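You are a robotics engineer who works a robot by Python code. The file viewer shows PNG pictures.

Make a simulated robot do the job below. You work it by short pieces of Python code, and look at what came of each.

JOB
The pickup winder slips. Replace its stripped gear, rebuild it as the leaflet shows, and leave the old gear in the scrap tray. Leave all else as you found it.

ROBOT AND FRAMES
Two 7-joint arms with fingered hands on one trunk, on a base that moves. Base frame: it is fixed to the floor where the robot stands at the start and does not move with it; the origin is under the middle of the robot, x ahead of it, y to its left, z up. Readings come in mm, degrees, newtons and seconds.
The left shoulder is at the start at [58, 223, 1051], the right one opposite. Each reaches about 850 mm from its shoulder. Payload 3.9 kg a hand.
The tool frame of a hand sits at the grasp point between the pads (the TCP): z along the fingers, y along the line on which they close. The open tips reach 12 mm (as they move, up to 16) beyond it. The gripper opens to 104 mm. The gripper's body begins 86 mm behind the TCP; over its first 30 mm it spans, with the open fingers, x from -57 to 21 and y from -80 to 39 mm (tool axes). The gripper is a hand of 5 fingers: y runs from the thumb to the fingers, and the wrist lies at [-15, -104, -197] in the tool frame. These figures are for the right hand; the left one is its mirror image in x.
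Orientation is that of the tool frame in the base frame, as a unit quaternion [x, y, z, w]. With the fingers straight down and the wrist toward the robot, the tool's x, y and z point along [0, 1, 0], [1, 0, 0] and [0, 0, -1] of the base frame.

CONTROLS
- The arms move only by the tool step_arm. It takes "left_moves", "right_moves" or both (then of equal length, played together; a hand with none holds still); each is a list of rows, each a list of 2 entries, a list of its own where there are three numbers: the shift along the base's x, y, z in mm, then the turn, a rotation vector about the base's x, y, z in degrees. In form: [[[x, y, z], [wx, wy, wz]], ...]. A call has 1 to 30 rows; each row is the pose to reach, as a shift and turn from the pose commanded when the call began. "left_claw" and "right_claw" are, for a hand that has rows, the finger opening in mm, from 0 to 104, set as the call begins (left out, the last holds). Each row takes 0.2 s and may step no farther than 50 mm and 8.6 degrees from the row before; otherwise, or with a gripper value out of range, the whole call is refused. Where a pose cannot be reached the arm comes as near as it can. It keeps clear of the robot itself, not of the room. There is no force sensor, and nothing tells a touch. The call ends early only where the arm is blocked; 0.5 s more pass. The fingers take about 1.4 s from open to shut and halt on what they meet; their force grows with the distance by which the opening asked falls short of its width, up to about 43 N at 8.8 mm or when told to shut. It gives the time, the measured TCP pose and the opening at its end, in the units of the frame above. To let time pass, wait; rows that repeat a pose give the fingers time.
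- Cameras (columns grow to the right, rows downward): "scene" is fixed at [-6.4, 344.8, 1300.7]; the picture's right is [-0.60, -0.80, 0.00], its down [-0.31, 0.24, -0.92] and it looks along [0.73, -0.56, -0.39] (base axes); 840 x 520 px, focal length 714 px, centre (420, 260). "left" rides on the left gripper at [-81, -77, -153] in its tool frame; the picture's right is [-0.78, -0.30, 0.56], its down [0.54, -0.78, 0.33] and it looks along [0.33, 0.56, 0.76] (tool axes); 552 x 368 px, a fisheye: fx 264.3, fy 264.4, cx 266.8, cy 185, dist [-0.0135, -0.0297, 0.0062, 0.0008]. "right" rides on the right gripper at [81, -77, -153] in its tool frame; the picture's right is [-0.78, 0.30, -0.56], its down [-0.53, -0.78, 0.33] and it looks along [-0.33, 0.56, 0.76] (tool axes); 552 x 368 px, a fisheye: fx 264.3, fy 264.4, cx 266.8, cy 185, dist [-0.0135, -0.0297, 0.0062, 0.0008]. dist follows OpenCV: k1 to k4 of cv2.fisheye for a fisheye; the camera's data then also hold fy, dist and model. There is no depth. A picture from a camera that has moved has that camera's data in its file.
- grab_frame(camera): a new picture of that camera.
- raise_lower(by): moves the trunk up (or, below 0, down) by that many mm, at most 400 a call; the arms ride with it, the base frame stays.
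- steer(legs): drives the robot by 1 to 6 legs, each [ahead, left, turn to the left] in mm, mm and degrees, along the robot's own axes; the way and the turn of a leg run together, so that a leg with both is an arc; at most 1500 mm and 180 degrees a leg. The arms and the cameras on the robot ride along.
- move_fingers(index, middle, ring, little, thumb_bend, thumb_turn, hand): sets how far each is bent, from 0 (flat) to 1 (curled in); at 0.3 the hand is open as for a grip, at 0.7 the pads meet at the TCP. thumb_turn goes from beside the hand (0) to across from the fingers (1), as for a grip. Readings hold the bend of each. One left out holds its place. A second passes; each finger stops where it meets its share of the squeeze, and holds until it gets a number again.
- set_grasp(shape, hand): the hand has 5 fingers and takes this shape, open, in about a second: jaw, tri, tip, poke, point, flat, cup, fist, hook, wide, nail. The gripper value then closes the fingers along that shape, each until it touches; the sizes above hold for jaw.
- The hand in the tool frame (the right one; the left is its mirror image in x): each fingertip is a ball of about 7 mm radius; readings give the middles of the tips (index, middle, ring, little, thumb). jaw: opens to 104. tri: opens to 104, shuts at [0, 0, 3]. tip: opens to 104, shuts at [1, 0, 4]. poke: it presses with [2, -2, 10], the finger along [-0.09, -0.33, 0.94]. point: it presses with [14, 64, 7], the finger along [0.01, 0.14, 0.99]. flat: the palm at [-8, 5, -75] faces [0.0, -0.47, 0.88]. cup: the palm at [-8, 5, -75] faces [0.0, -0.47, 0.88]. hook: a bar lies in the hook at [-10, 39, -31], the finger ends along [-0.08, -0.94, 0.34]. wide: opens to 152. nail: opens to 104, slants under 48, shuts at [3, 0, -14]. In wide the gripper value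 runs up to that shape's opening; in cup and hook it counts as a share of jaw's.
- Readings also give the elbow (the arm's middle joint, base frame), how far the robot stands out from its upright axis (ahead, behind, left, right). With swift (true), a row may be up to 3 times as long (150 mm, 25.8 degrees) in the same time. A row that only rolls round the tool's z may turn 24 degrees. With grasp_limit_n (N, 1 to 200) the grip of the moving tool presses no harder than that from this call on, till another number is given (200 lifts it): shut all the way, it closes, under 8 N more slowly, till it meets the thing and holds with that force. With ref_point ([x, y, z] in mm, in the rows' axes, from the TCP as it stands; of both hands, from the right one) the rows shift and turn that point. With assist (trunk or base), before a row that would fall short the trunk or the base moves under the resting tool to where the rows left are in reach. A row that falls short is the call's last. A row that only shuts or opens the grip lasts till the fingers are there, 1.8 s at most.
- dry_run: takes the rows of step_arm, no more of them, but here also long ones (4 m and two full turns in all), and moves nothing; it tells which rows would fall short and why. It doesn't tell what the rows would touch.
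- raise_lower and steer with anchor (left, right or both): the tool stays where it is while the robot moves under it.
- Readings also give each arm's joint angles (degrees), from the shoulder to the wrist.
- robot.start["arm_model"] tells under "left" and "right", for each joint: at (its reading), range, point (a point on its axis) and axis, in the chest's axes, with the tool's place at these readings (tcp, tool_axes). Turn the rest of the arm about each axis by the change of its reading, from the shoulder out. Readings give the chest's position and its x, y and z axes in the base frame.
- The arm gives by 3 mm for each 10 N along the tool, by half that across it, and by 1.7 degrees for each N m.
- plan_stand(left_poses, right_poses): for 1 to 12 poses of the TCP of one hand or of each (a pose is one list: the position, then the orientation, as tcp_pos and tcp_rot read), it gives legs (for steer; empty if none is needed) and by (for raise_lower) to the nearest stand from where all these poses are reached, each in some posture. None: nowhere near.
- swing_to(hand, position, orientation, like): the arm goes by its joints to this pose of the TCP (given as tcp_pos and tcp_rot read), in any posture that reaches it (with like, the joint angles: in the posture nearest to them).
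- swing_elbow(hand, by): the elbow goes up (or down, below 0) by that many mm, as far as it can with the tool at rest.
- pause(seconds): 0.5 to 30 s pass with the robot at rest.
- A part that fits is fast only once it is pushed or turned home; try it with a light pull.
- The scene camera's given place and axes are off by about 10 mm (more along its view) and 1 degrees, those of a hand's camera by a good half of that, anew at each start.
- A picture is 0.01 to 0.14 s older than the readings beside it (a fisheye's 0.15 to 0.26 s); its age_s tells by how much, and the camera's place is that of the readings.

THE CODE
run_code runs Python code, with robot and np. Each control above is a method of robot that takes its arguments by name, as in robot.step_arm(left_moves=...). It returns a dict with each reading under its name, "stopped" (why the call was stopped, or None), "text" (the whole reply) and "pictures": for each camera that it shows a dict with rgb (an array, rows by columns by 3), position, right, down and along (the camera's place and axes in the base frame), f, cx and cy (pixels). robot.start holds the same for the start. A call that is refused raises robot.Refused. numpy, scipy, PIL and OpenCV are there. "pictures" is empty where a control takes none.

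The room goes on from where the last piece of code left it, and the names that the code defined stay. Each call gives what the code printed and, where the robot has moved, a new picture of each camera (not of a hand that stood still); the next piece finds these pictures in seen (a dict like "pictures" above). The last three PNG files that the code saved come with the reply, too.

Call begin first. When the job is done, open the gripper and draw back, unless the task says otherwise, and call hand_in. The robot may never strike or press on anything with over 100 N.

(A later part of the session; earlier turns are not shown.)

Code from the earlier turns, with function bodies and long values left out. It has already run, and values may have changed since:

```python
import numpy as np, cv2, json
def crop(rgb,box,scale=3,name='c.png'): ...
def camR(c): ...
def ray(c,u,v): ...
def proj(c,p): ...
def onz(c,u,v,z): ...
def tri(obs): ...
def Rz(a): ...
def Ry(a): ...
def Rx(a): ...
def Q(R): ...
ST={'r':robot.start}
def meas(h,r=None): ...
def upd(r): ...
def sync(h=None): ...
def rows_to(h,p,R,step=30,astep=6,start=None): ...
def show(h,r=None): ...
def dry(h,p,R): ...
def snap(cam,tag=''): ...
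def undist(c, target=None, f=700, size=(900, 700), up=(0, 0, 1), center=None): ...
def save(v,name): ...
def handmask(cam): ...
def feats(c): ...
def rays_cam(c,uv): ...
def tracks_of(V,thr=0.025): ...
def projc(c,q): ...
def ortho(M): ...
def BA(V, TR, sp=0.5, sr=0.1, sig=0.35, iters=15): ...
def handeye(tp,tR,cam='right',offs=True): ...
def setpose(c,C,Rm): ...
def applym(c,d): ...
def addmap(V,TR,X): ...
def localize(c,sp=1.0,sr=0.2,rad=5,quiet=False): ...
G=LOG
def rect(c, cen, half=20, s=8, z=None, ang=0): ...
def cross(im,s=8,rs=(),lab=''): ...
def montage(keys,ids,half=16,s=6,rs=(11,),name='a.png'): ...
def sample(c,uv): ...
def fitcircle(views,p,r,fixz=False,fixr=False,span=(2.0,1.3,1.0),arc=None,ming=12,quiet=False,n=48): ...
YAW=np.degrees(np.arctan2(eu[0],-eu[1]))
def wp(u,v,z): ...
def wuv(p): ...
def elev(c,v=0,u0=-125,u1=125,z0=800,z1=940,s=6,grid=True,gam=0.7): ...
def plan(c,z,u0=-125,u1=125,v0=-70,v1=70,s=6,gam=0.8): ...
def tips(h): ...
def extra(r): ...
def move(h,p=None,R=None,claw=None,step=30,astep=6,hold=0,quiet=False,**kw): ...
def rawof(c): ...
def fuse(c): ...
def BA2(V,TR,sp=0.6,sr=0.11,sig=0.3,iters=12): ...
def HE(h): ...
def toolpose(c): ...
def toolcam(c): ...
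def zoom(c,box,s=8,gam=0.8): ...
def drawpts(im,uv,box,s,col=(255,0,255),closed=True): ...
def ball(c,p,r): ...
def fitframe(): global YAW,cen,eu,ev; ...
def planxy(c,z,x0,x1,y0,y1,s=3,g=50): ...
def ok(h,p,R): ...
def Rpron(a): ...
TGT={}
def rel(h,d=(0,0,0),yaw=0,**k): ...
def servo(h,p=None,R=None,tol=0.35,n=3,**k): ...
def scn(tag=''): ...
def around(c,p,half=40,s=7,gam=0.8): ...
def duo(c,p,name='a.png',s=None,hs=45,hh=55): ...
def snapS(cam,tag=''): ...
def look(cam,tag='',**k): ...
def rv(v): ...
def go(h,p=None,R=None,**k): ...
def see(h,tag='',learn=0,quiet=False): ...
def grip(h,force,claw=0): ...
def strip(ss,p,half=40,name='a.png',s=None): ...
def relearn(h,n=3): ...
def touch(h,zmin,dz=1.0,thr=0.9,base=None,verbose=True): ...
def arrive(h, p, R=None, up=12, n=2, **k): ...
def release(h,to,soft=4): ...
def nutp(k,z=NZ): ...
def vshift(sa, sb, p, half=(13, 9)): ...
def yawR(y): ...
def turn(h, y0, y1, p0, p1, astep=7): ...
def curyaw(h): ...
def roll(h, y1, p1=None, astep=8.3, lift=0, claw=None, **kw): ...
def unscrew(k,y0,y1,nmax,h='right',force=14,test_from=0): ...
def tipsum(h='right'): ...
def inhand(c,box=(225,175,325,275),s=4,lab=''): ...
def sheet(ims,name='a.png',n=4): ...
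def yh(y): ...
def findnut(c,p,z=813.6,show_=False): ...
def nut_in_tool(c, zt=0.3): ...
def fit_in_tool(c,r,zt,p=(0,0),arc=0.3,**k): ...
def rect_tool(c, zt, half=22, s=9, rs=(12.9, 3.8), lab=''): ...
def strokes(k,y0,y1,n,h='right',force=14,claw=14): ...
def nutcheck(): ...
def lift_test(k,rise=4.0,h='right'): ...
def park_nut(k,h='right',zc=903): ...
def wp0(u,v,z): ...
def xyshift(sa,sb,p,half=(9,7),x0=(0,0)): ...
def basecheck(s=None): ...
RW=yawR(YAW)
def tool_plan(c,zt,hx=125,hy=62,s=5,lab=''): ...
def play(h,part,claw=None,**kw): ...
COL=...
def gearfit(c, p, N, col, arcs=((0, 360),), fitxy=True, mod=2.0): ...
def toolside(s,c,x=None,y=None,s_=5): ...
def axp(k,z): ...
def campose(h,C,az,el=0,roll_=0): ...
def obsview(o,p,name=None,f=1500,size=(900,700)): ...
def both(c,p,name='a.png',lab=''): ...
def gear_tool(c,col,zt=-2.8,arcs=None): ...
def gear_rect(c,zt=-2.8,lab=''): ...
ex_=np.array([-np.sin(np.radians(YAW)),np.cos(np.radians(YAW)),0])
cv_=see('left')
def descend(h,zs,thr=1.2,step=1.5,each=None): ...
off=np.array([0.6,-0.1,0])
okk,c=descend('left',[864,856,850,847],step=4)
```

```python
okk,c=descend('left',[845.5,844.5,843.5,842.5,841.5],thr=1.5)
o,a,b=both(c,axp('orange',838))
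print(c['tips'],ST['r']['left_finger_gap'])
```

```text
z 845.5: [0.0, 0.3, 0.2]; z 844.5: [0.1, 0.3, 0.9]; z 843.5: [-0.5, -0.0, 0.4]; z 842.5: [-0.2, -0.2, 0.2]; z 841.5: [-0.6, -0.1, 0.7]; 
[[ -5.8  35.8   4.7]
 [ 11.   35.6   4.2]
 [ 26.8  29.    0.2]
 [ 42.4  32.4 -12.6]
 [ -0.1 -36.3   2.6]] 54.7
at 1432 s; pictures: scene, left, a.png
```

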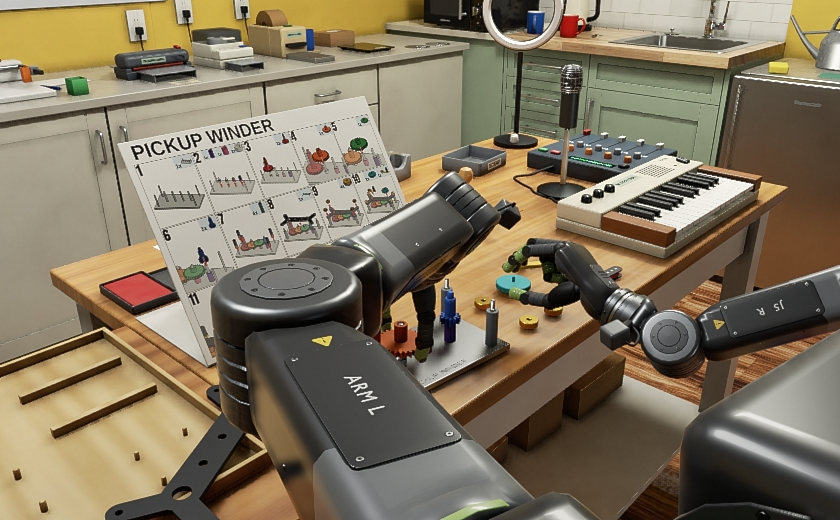

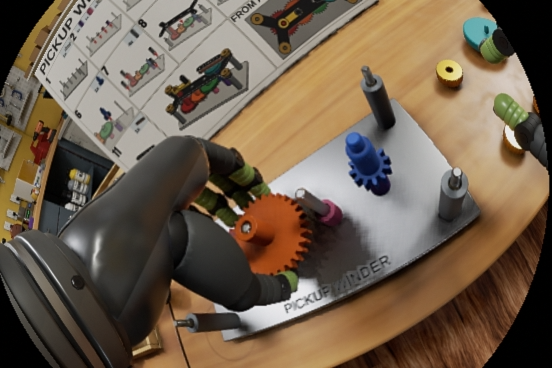

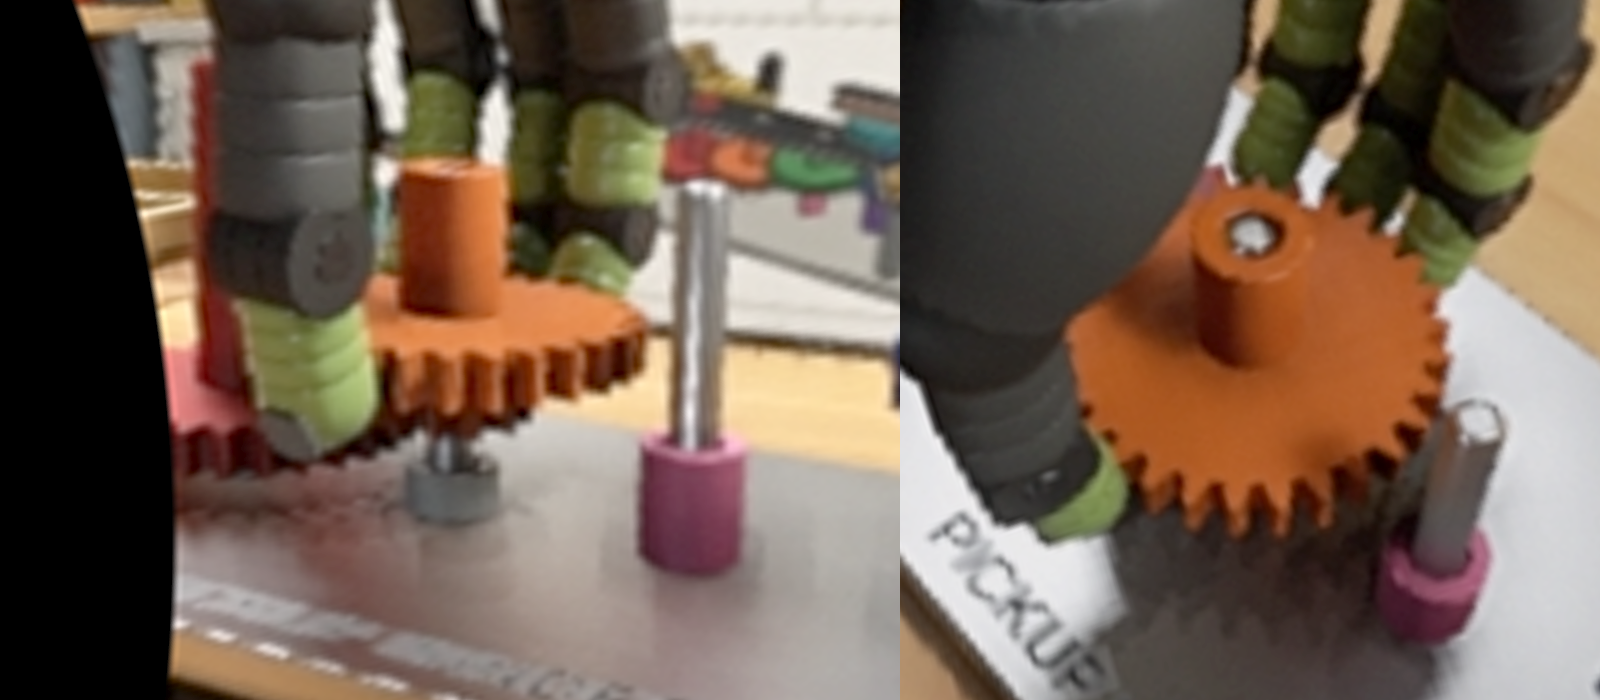

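```python
okk,c=descend('left',[840,838.5,837,836,835],thr=1.6)
o,a,b=both(c,axp('orange',838))
print(c['tips'],ST['r']['left_finger_gap'])
```

```text
z 840: [-0.2, 0.0, 1.9]; CONTACT
[[ -5.8  35.8   4.7]
 [ 11.   35.6   4.2]
 [ 26.8  29.    0.2]
 [ 42.4  32.4 -12.6]
 [ -0.1 -36.3   2.6]] 54.7
at 1433 s; pictures: scene, a.png
```

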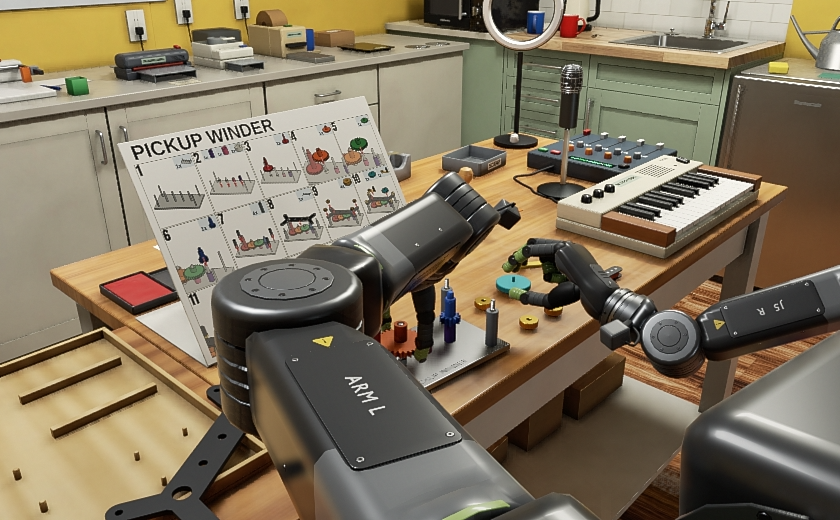

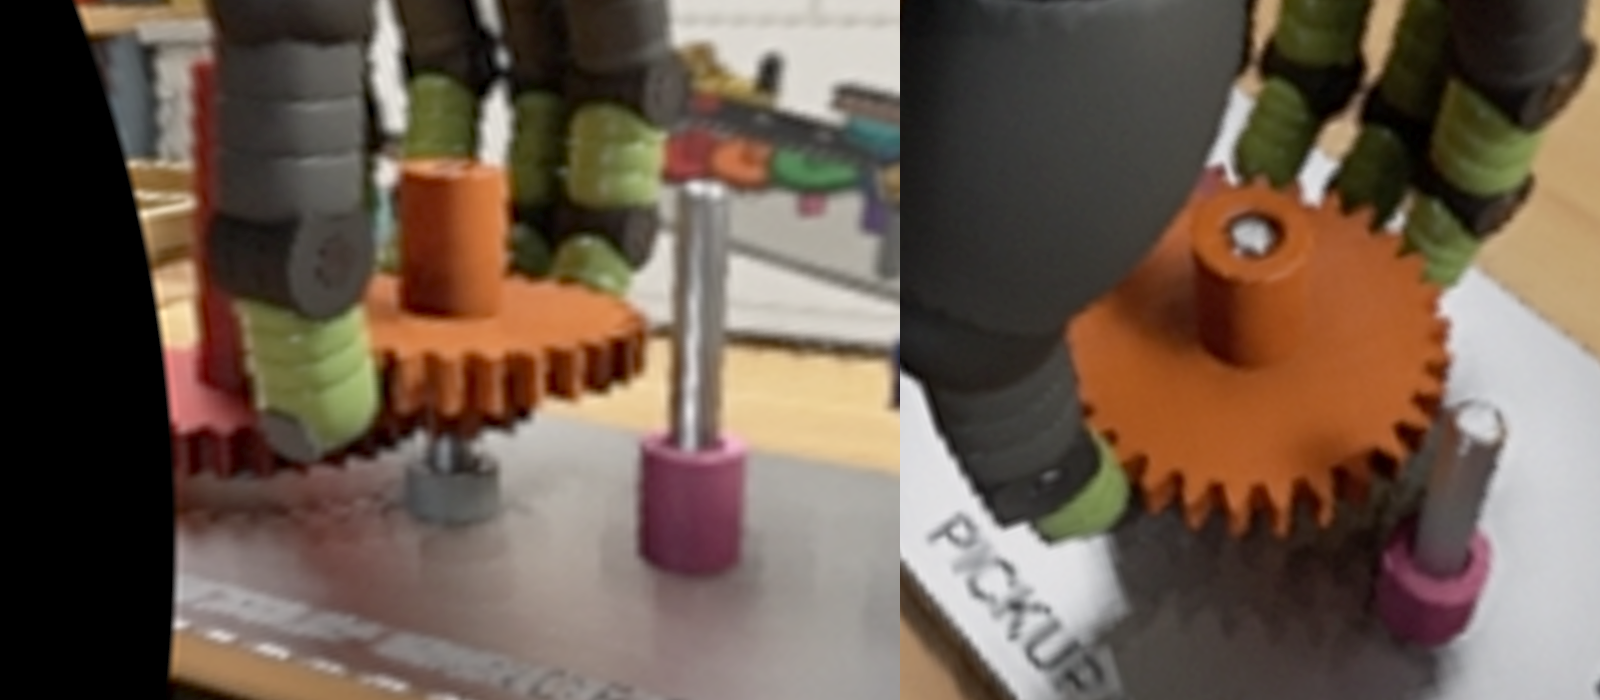

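```python
okk,c=descend('left',[838.5,837],thr=2.8,step=3)
o,a,b=both(c,axp('orange',838))
print(c['tips'],ST['r']['left_finger_gap'])
```

```text
z 838.5: [-0.5, 0.0, 3.1]; CONTACT
[[ -5.8  35.8   4.7]
 [ 11.   35.6   4.2]
 [ 26.8  29.    0.2]
 [ 42.4  32.4 -12.6]
 [ -0.1 -36.3   2.6]] 54.7
at 1435 s; pictures: scene, a.png
```

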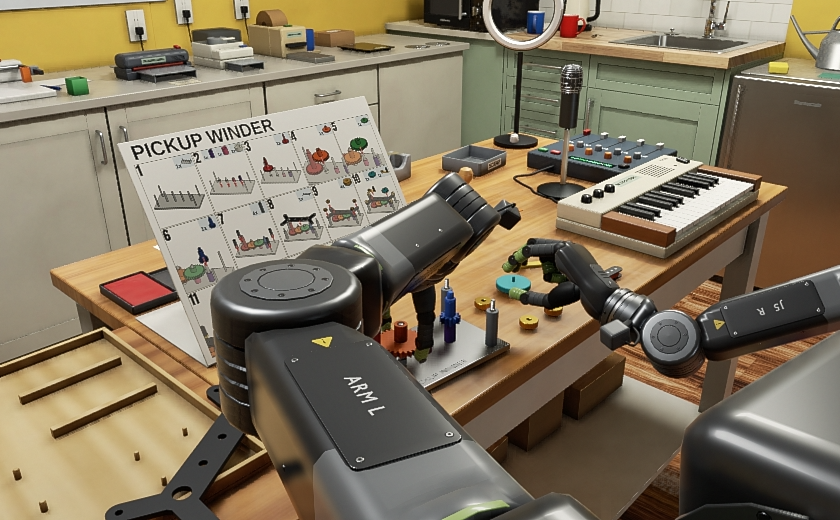

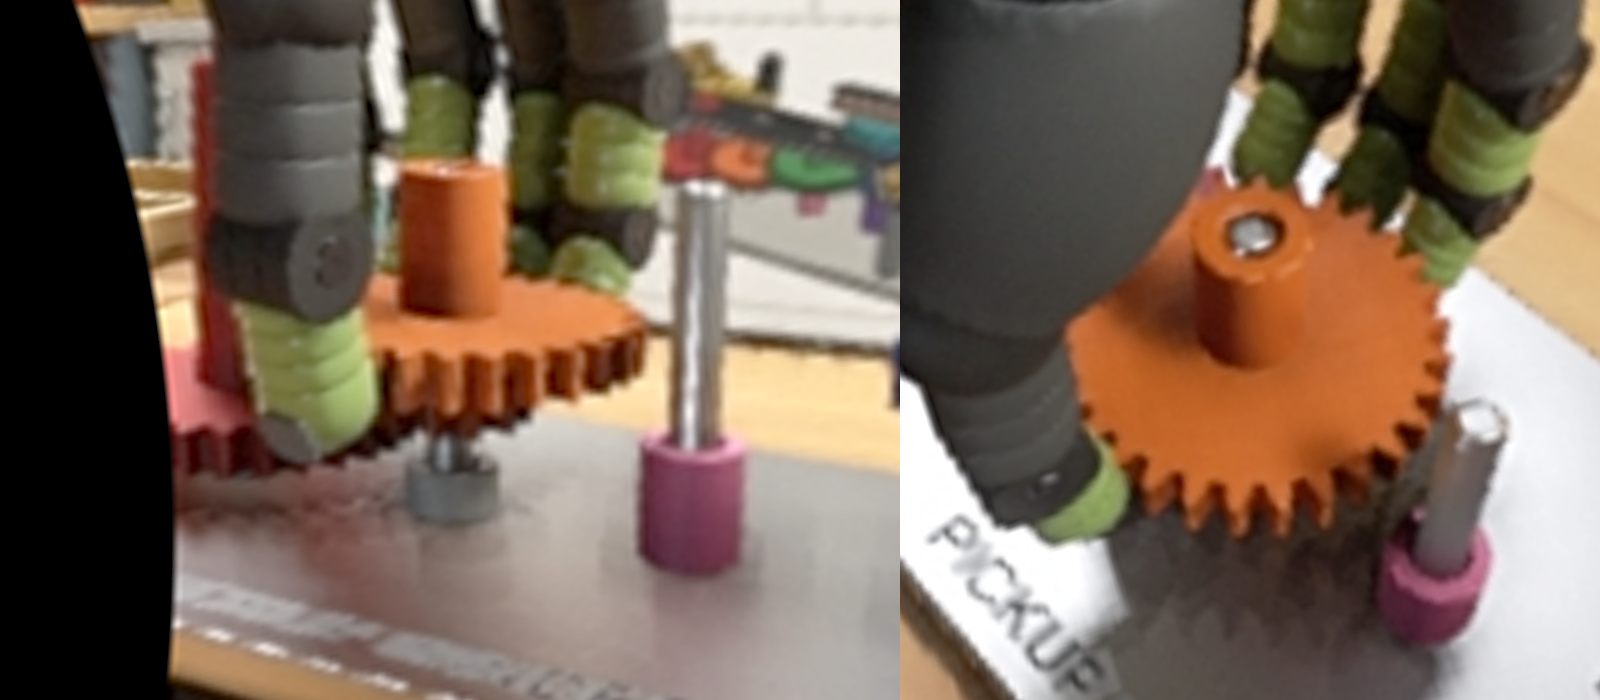

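```python
go('left',np.r_[TGT['left'][0][:2],846],step=4); c=see('left')
o=see('right',quiet=True)
zt=c['P'][2]-3.4+6.8
for z in (c['P'][2]+2.4,c['P'][2]+3.4,c['P'][2]+4.4):
    print(z,gearfit(c,axp('orange',z),30,'orange',arcs=((200,340),)))
im=undist(o,axp('orange',826),f=3500,size=(1400,900))['rgb']; im=(255*(im/255.)**0.5).astype(np.uint8); save(im,'a.png')
```

```text
see left 469  tool [634.6, -98.2, 845.6] off tgt [-0.2, -0.2, -0.4] [0.2, 0.1, -0.1] gap 54.7 tips [[-5.6, 36.5, 3.3], [12.4, 36.4, 4.1], [0.6, -36.1, 3.0]]
847.9673802595331 [633.8 -98.6   0.7]
848.9673802595331 [633.6 -99.    0.4]
849.9673802595331 [633.3 -99.5   0.1]
at 1437 s; pictures: scene, left, a.png
```

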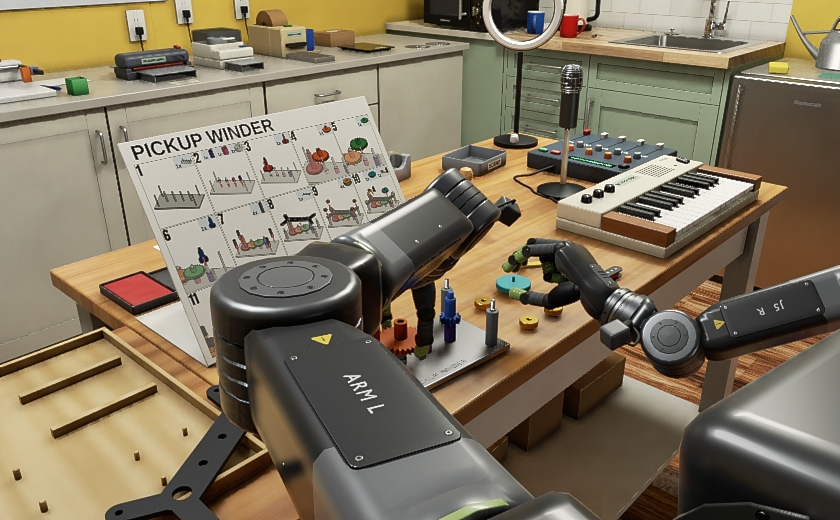

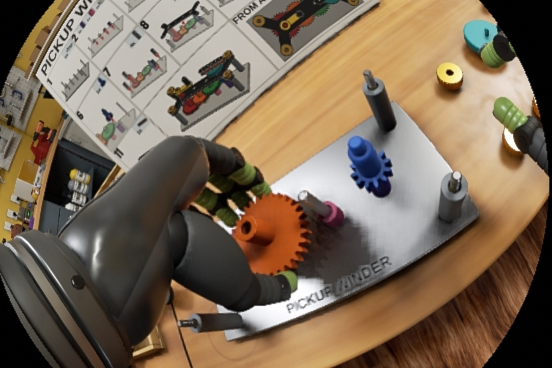

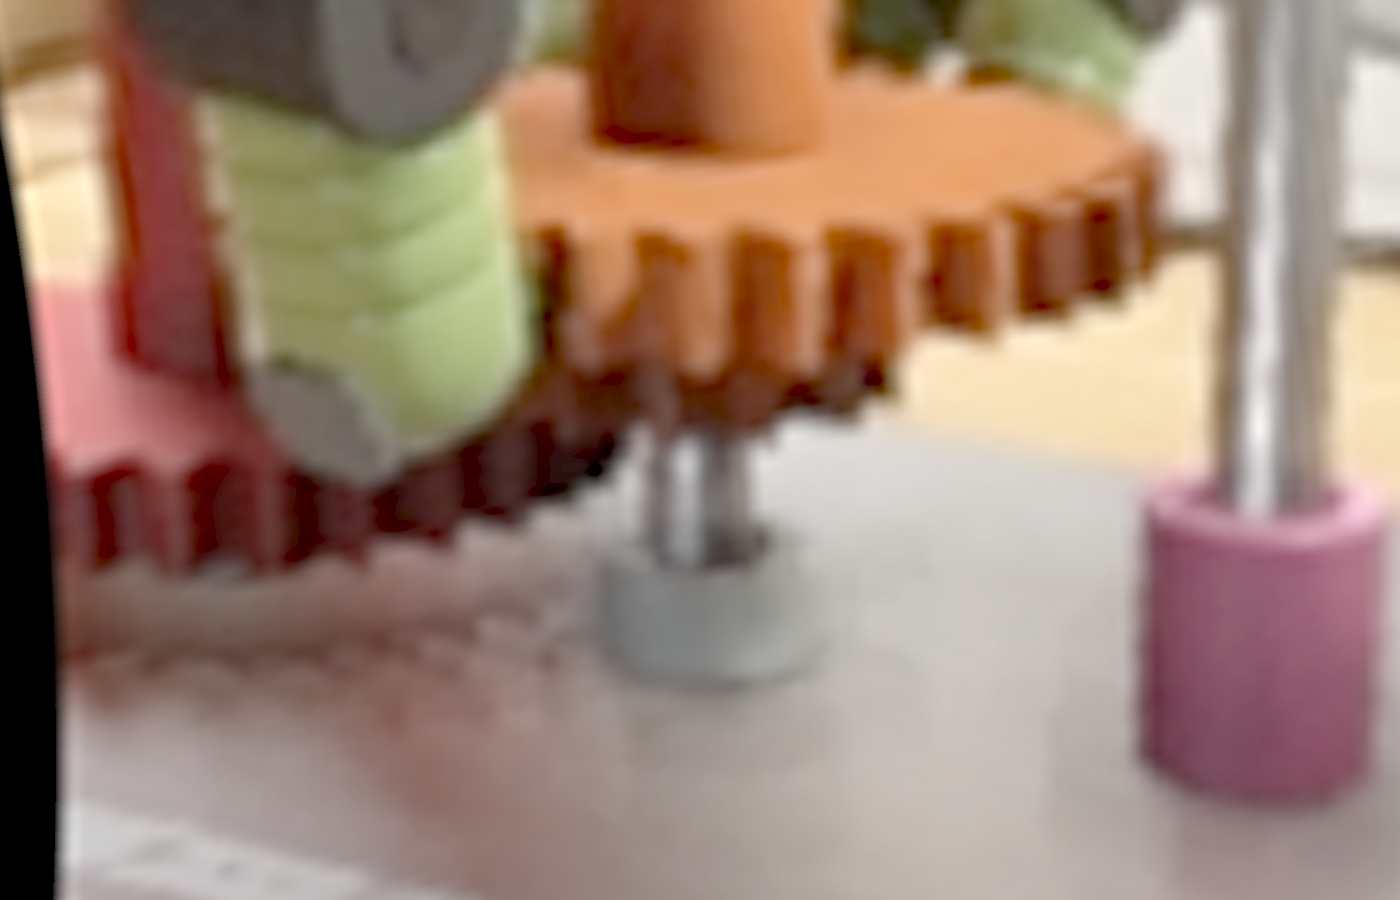

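```python
u=undist(o,axp('orange',826),f=3000,size=(1500,1000)); im=(255*(u['rgb']/255.)**0.5).astype(np.uint8).copy()
def circ(im,cam,p,r,col,a0=0,a1=360):
    t=np.radians(np.arange(a0,a1,3.)); P=np.c_[p[0]+r*np.cos(t),p[1]+r*np.sin(t),np.full(t.size,p[2])]
    for q in proj(cam,P): cv2.circle(im,(int(q[0]),int(q[1])),1,col,-1)
for z in (819.3,827.3): circ(im,u,axp('red',z),32,(0,255,255))
for z in (809.3,817.3): circ(im,u,axp('orange',z),8,(0,0,255))
for z in (846.5,838.5): circ(im,u,axp('orange',z),32,(0,255,0))
for z in (828.3,): circ(im,u,axp('orange',z),14,(255,255,0))
for z in (809.3,827.3): circ(im,u,axp('green',z),8,(0,0,255))
save(im,'a.png')
```

```text
at 1437 s; pictures: a.png
```

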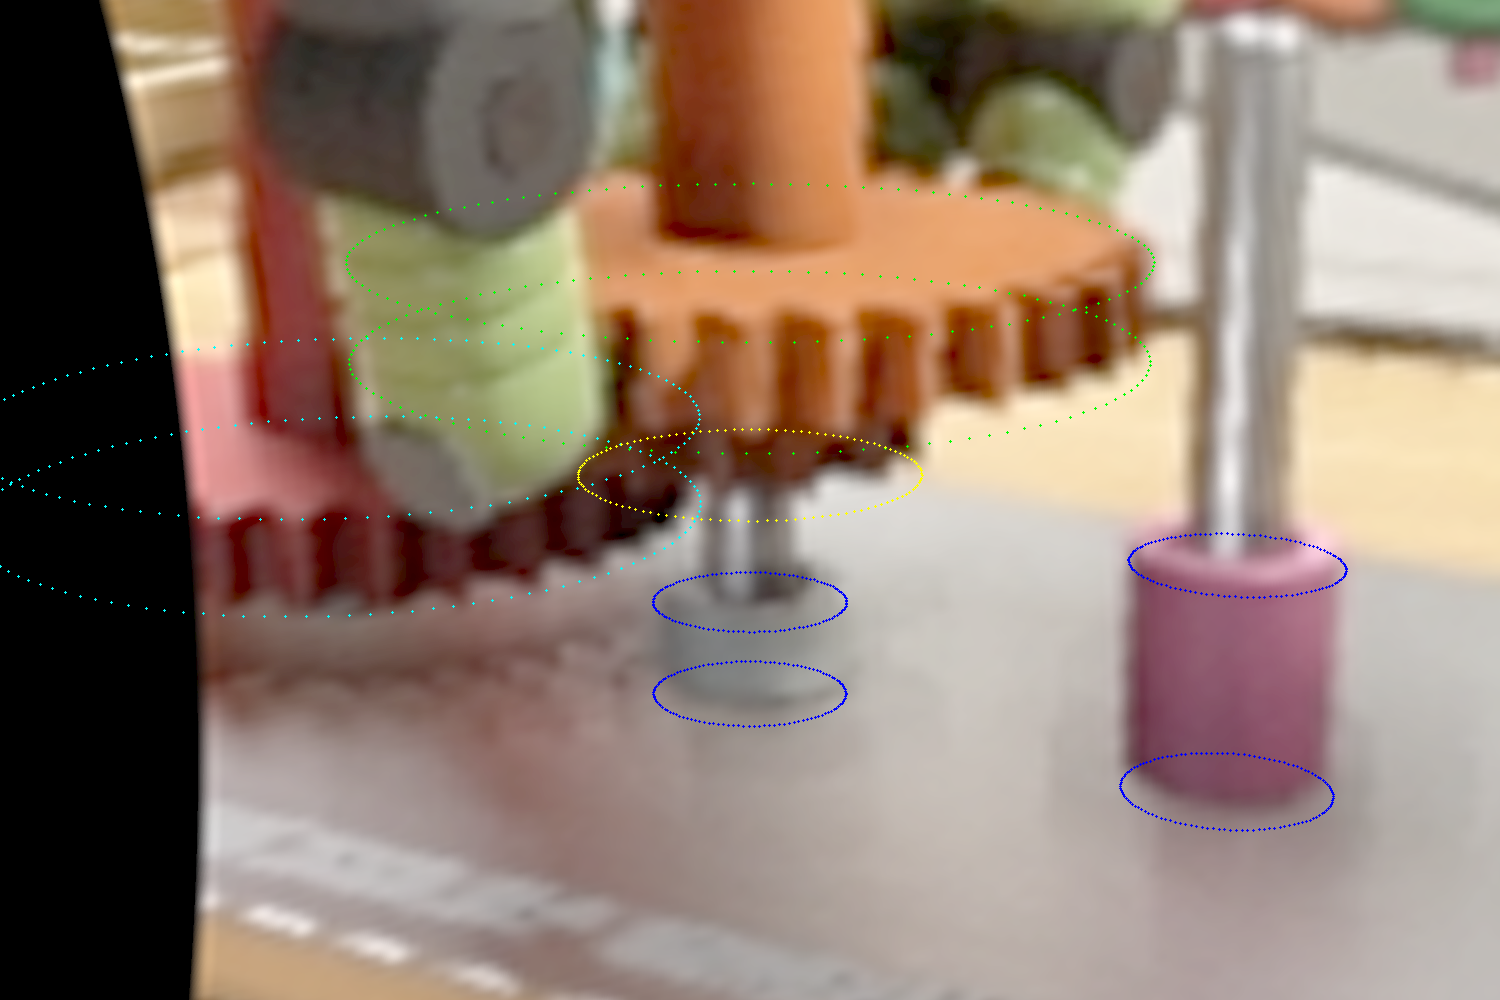

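```python
ax=axp('orange',0)[:2]; loc=RW.T@np.r_[TGT['left'][0][:2]-ax,0]
def probe(h,ax,loc,dy,zup,zdn,thr=1.6):
    R=yawR(YAW+dy); xy=ax+(R@loc)[:2]
    go(h,np.r_[TGT[h][0][:2],zup],step=5); go(h,np.r_[xy,zup],R); go(h,np.r_[xy,zdn],step=2.5); c=see(h,quiet=True); e=c['P']-TGT[h][0]
    print('yaw',dy,'res',np.round(e,1).tolist(),'z',round(c['P'][2],1),c['tips'][[0,1,4]].tolist()); return e[2]<thr,c
for dy in (-4,4,-8,8):
    hit,c=probe('left',ax,loc,dy,844.5,839)
    if hit: break
o,a,b=both(c,axp('orange',838))
```

```text
yaw -4 res [0.2, 0.1, 0.2] z 839.2 [[-5.6, 36.5, 3.3], [10.9, 36.3, 4.5], [-0.1, -36.5, 3.3]]
at 1440 s; pictures: scene, left, a.png
```

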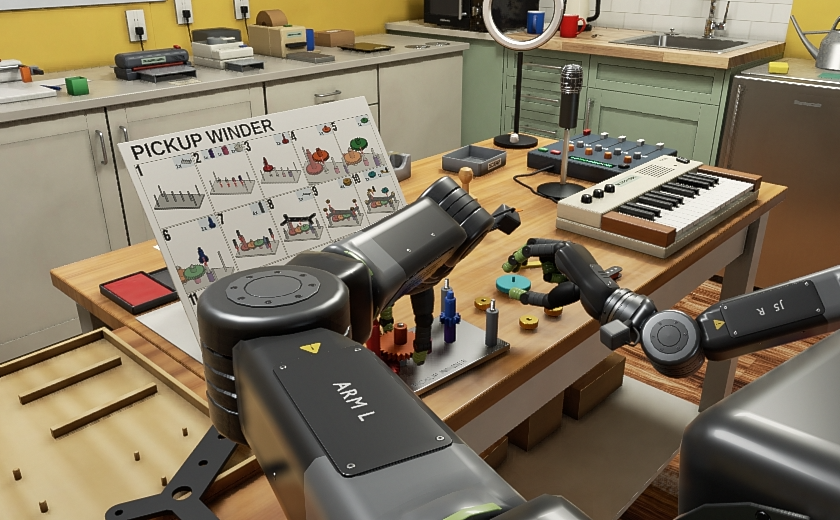

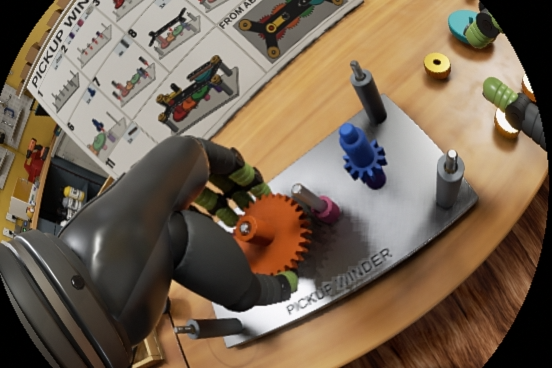

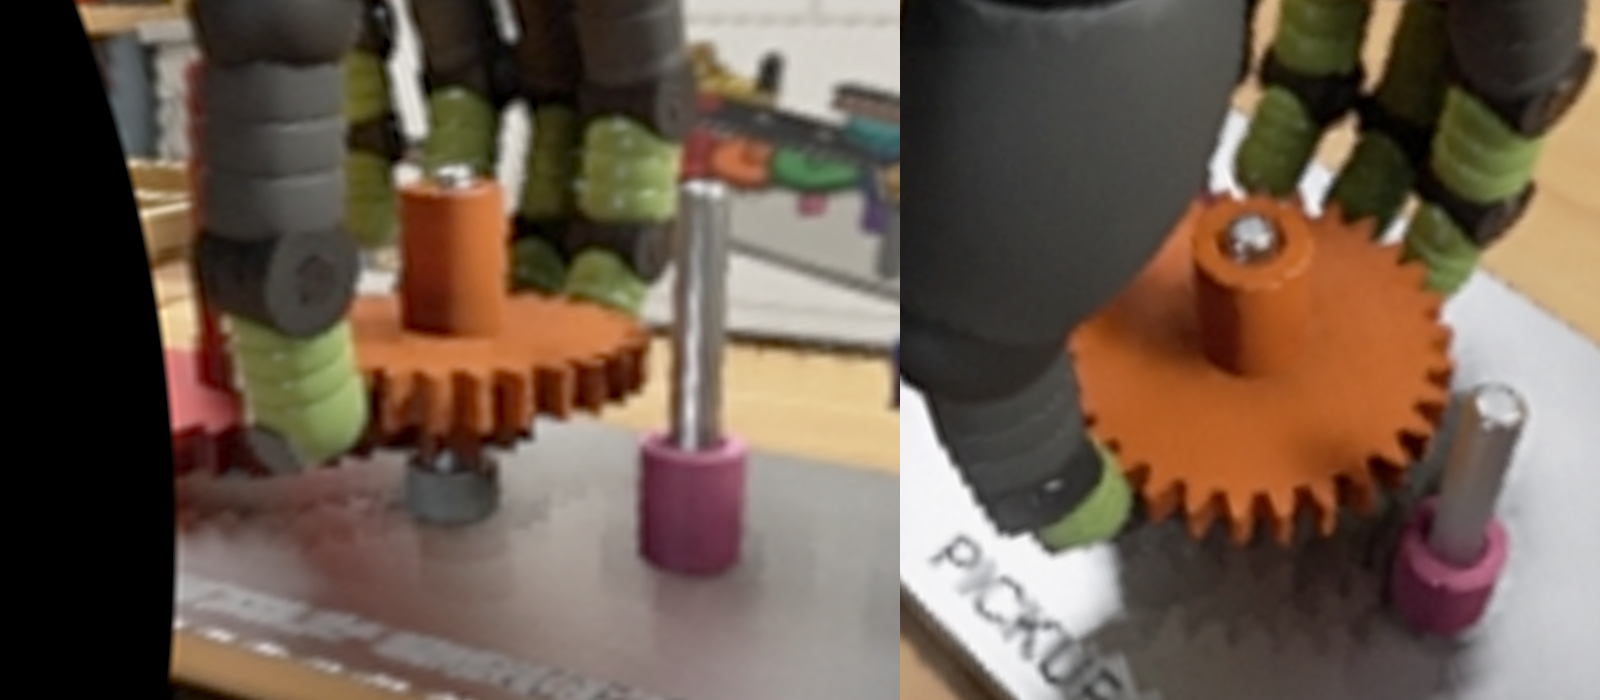

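```python
okk,c=descend('left',[837,835.2,833.6],thr=1.3,step=2)
o,a,b=both(c,axp('orange',838))
print(c['tips'],ST['r']['left_finger_gap'])
print(list(COL.keys()))
print('orange',gearfit(c,axp('orange',c['P'][2]+3.1),30,'orange',arcs=((200,340),)),gearfit(c,axp('orange',c['P'][2]+3.1),30,'orange',arcs=((200,340),),fitxy=False))
r=rect(c,axp('blue',850)) if False else None
```

```text
z 837: [0.1, -0.3, 0.9]; z 835.2: [0.1, -0.3, 0.3]; z 833.6: [-0.0, -0.5, 1.1]; 
[[ -5.6  36.5   3.3]
 [ 10.9  36.3   4.5]
 [ 26.8  29.    0.2]
 [ 42.4  32.4 -12.6]
 [  1.3 -36.    3.1]] 54.4
['green', 'orange', 'red', 'blue']
orange [634.2 -98.7   8.6] [634.7 -97.4   8.2]
at 1443 s; pictures: scene, left, a.png
```

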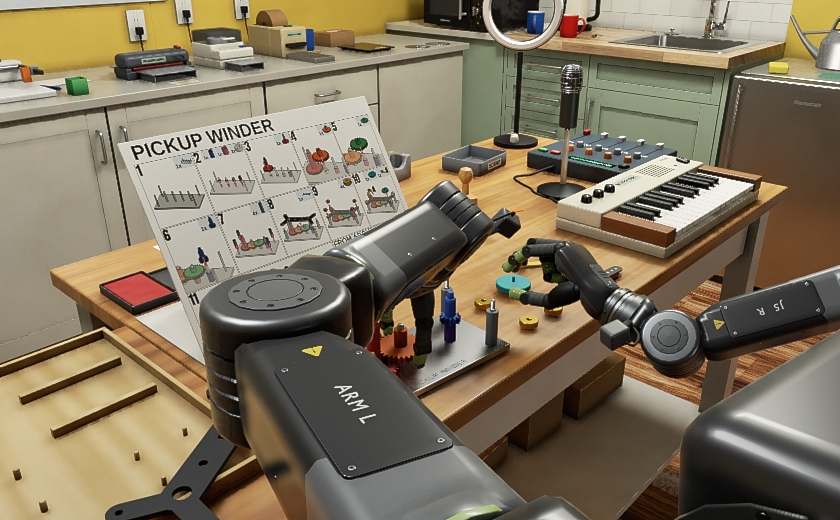

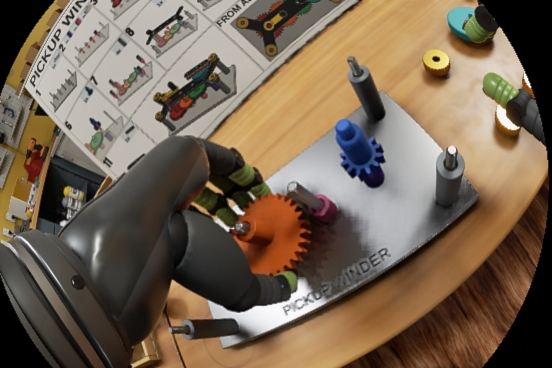

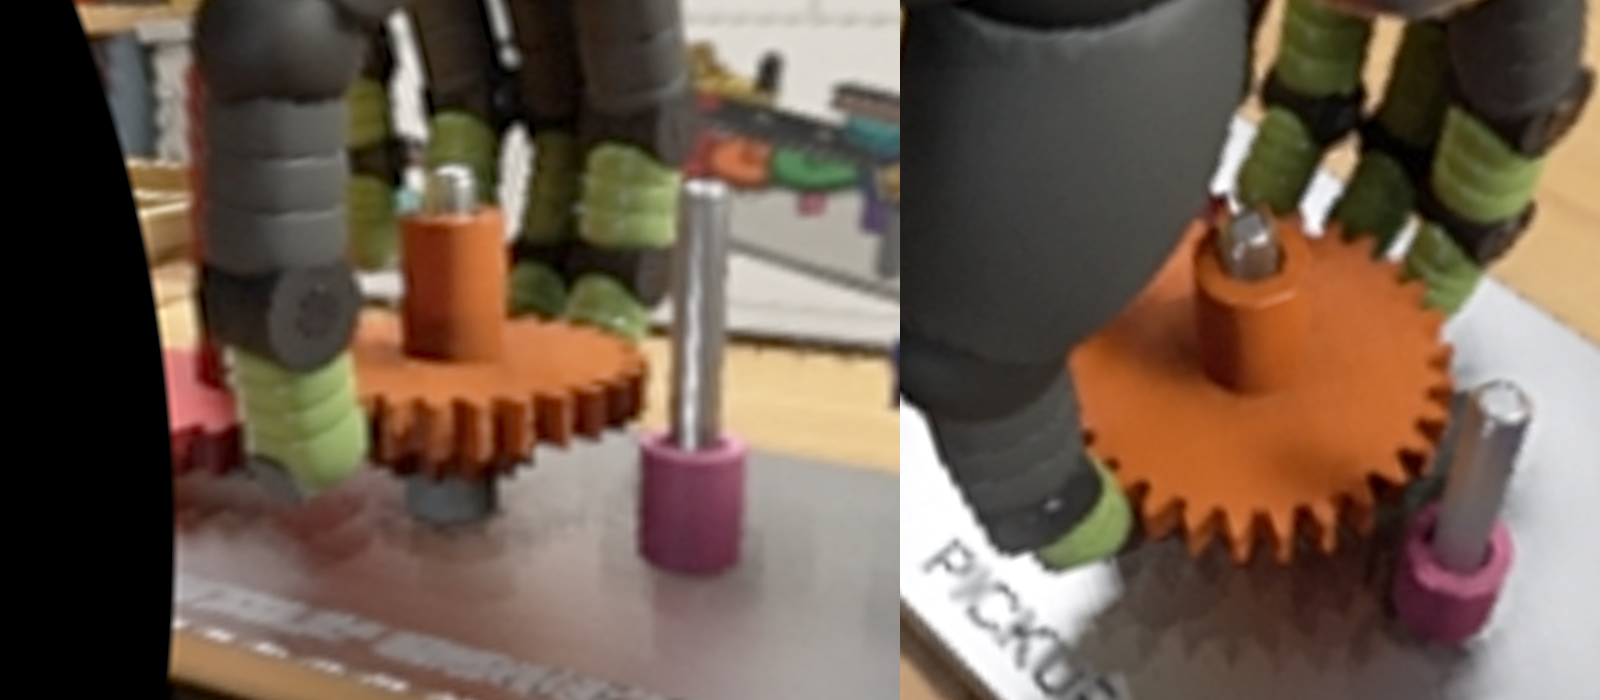

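```python
def gearov(c,p,N,ph,half=None,s=12,mod=2.0):
    rp=N*mod/2; half=half or rp+8
    im=rect(c,p,half,s); im=(255*(im/255.)**0.7).astype(np.uint8).copy(); H=im.shape[0]
    for k in range(N):
        a=np.radians(ph+360/N*k)
        for r in (rp+mod,rp+mod+1.2,rp+mod+2.4):
            cv2.circle(im,(int(H/2-r*np.sin(a)*s),int(H/2-r*np.cos(a)*s)),2,(255,255,0),-1)
    return im
ims=[]
for z in (848,849,850,851):
    f=gearfit(c,axp('blue',z),12,'blue',arcs=((100,330),)); f2=gearfit(c,axp('blue',z),12,'blue',arcs=((100,330),),fitxy=False); print(z,f,f2)
    ims.append(gearov(c,axp('blue',z),12,f2[2],s=10))
save(np.hstack(ims),'a.png')
save(gearov(c,axp('orange',838),30,8.3),'b.png')
```

```text
848 [ 642.2 -182.4   23. ] [ 642.  -182.3   23.3]
849 [ 641.6 -182.3   23.1] [ 642.  -182.3   22.7]
850 [ 641.  -182.2   23.4] [ 642.  -182.3   22.2]
851 [ 640.3 -182.1   23.7] [ 642.  -182.3   21.7]
at 1443 s; pictures: a.png, b.png
```

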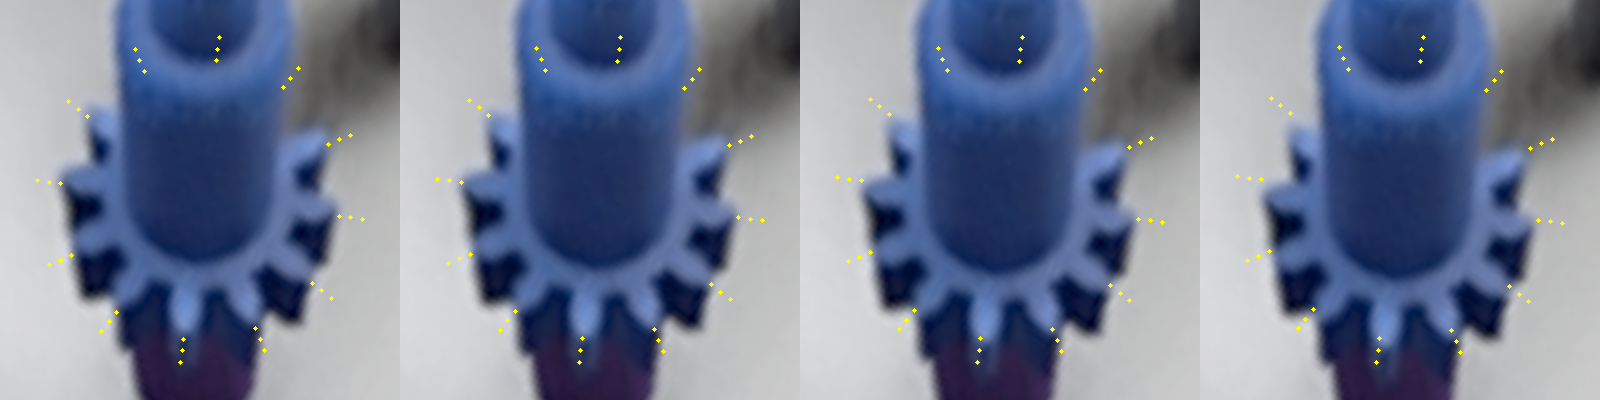

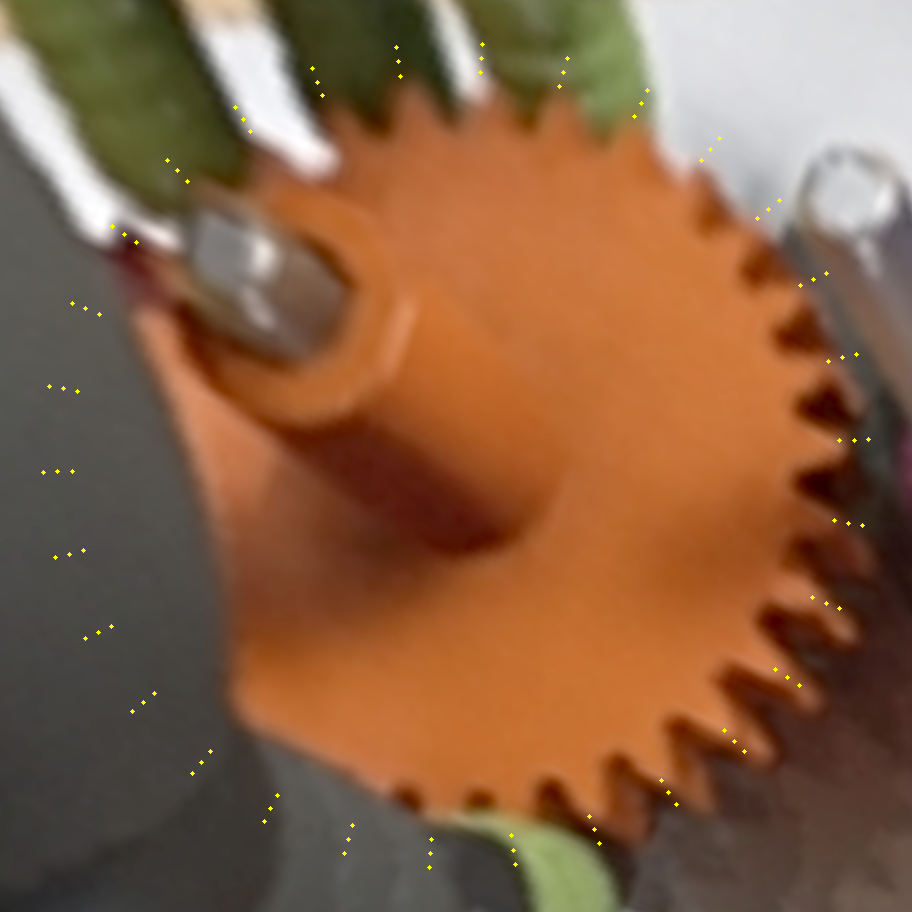

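```python
go('left',np.r_[TGT['left'][0][:2],835.0]); go('left',claw=62); go('left',claw=70); c=see('left')
rel('left',[0,0,15],step=5); rel('left',[0,0,55],step=12); c=see('left')
o,a,b=both(c,axp('orange',838))
print('orange',gearfit(c,axp('orange',838),30,'orange',arcs=((0,60),(170,360))))
save(gearov(c,axp('orange',838),30,8.2),'b.png')
```

```text
see left 477  tool [635.1, -98.4, 835.6] off tgt [0.2, -0.4, 0.6] [0.1, -0.2, -0.0] gap 70.3 tips [[-5.4, 41.6, 3.7], [10.9, 41.8, 3.8], [-0.8, -43.2, 3.6]]
see left 478  tool [634.5, -98.2, 905.7] off tgt [-0.3, -0.2, 0.7] [0.1, -0.2, -0.0] gap 70.3 tips [[-5.4, 41.6, 3.7], [10.9, 41.8, 3.8], [-0.8, -43.2, 3.6]]
orange [633.8 -98.8  10.2]
at 1450 s; pictures: scene, left, a.png, b.png
```

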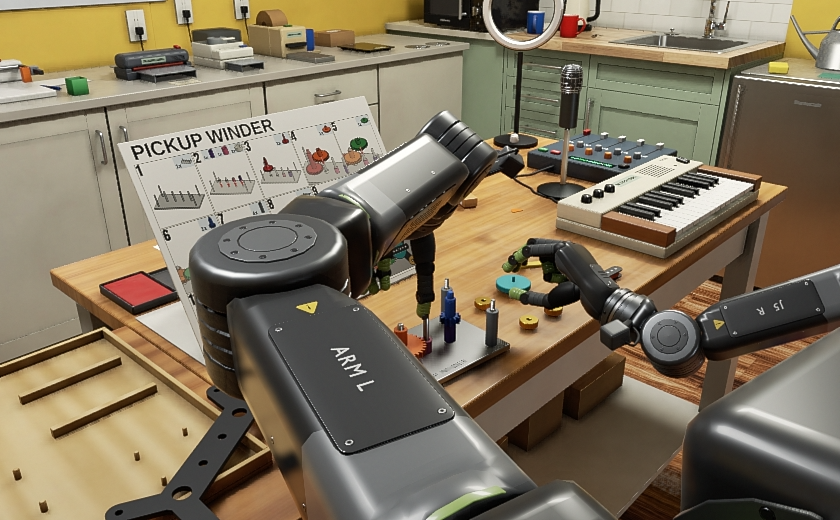

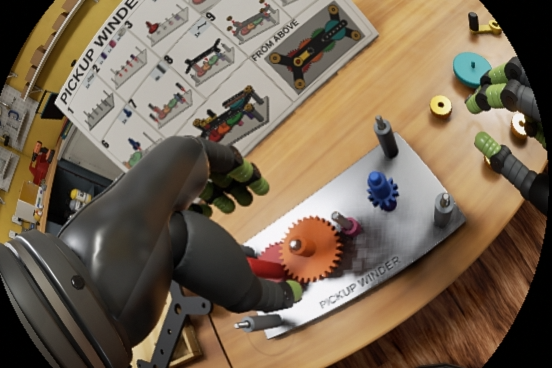

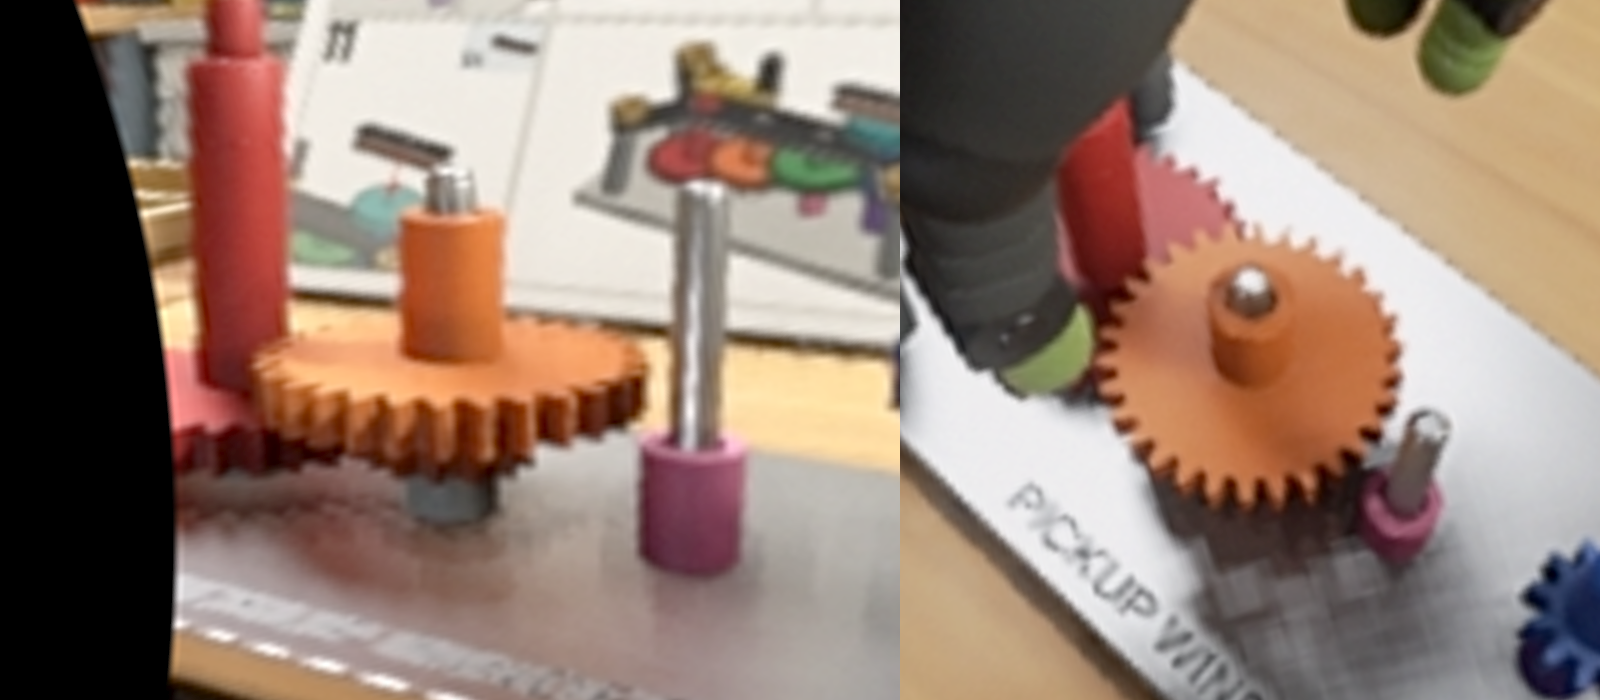

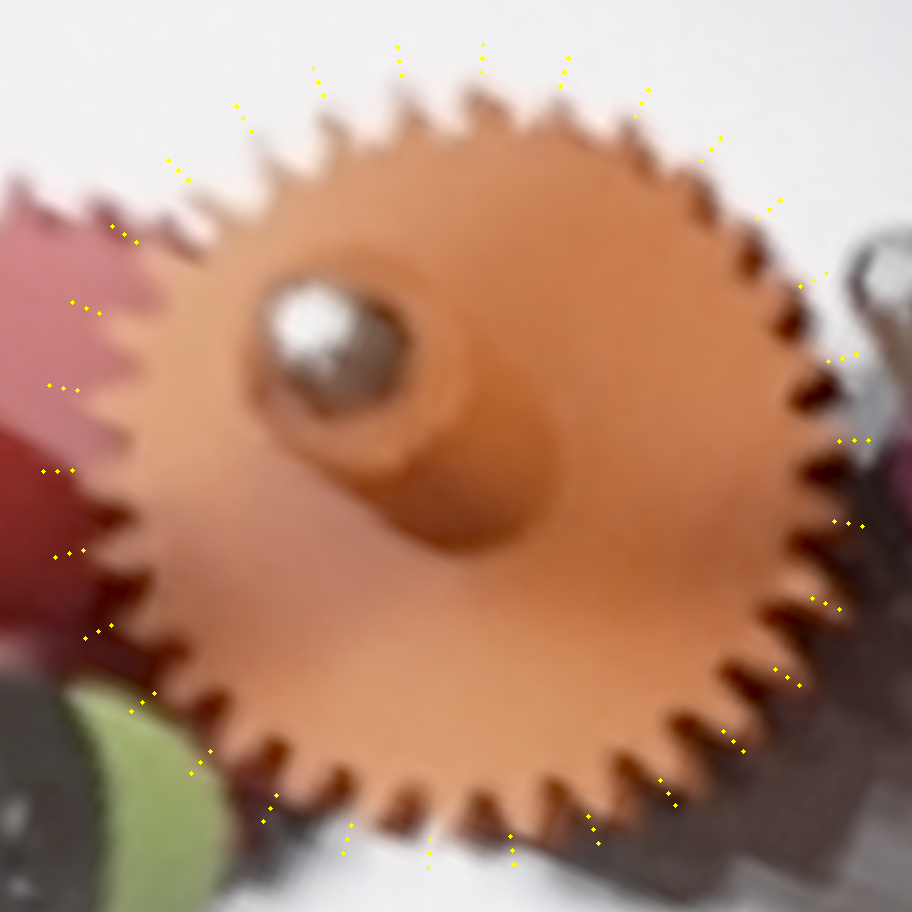

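```python
PH={'orange':10.2,'blue':23.1}
print('blue',gearfit(c,axp('blue',848.2),12,'blue',arcs=((100,330),)))
rel('left',[0,0,35]); go('left',[640.1,400.9,940],RW)
r=robot.set_grasp(shape='tri',hand='left'); upd(r); go('left',claw=78)
go('left',[640.1,400.9,880],yawR(YAW-10)); c=see('left',learn=0.6)
go('left',[640.1,400.9,860]); c=see('left',learn=0.6)
f=gearfit(c,[640.1,400.9,824.4],30,'green',arcs=((0,50),(180,360))); print(f)
save(gearov(c,[f[0],f[1],824.4],30,f[2]),'a.png')
```

```text
blue [ 642.  -182.5   22.9]
see left 480  tool [639.8, 400.8, 879.7] off tgt [-0.3, -0.1, -0.3] [-0.2, 0.1, 0.4] gap 78.0 tips [[-8.4, 46.0, 4.0], [8.7, 45.2, 3.7], [0.0, -46.8, 2.7]]
see left 481  tool [640.8, 400.4, 859.9] off tgt [0.7, -0.5, -0.1] [0.2, -0.1, -0.1] gap 78.0 tips [[-8.4, 46.0, 4.0], [8.7, 45.2, 3.7], [0.0, -46.8, 2.7]]
[638.8 399.2   1.1]
at 1460 s; pictures: scene, left, a.png
```

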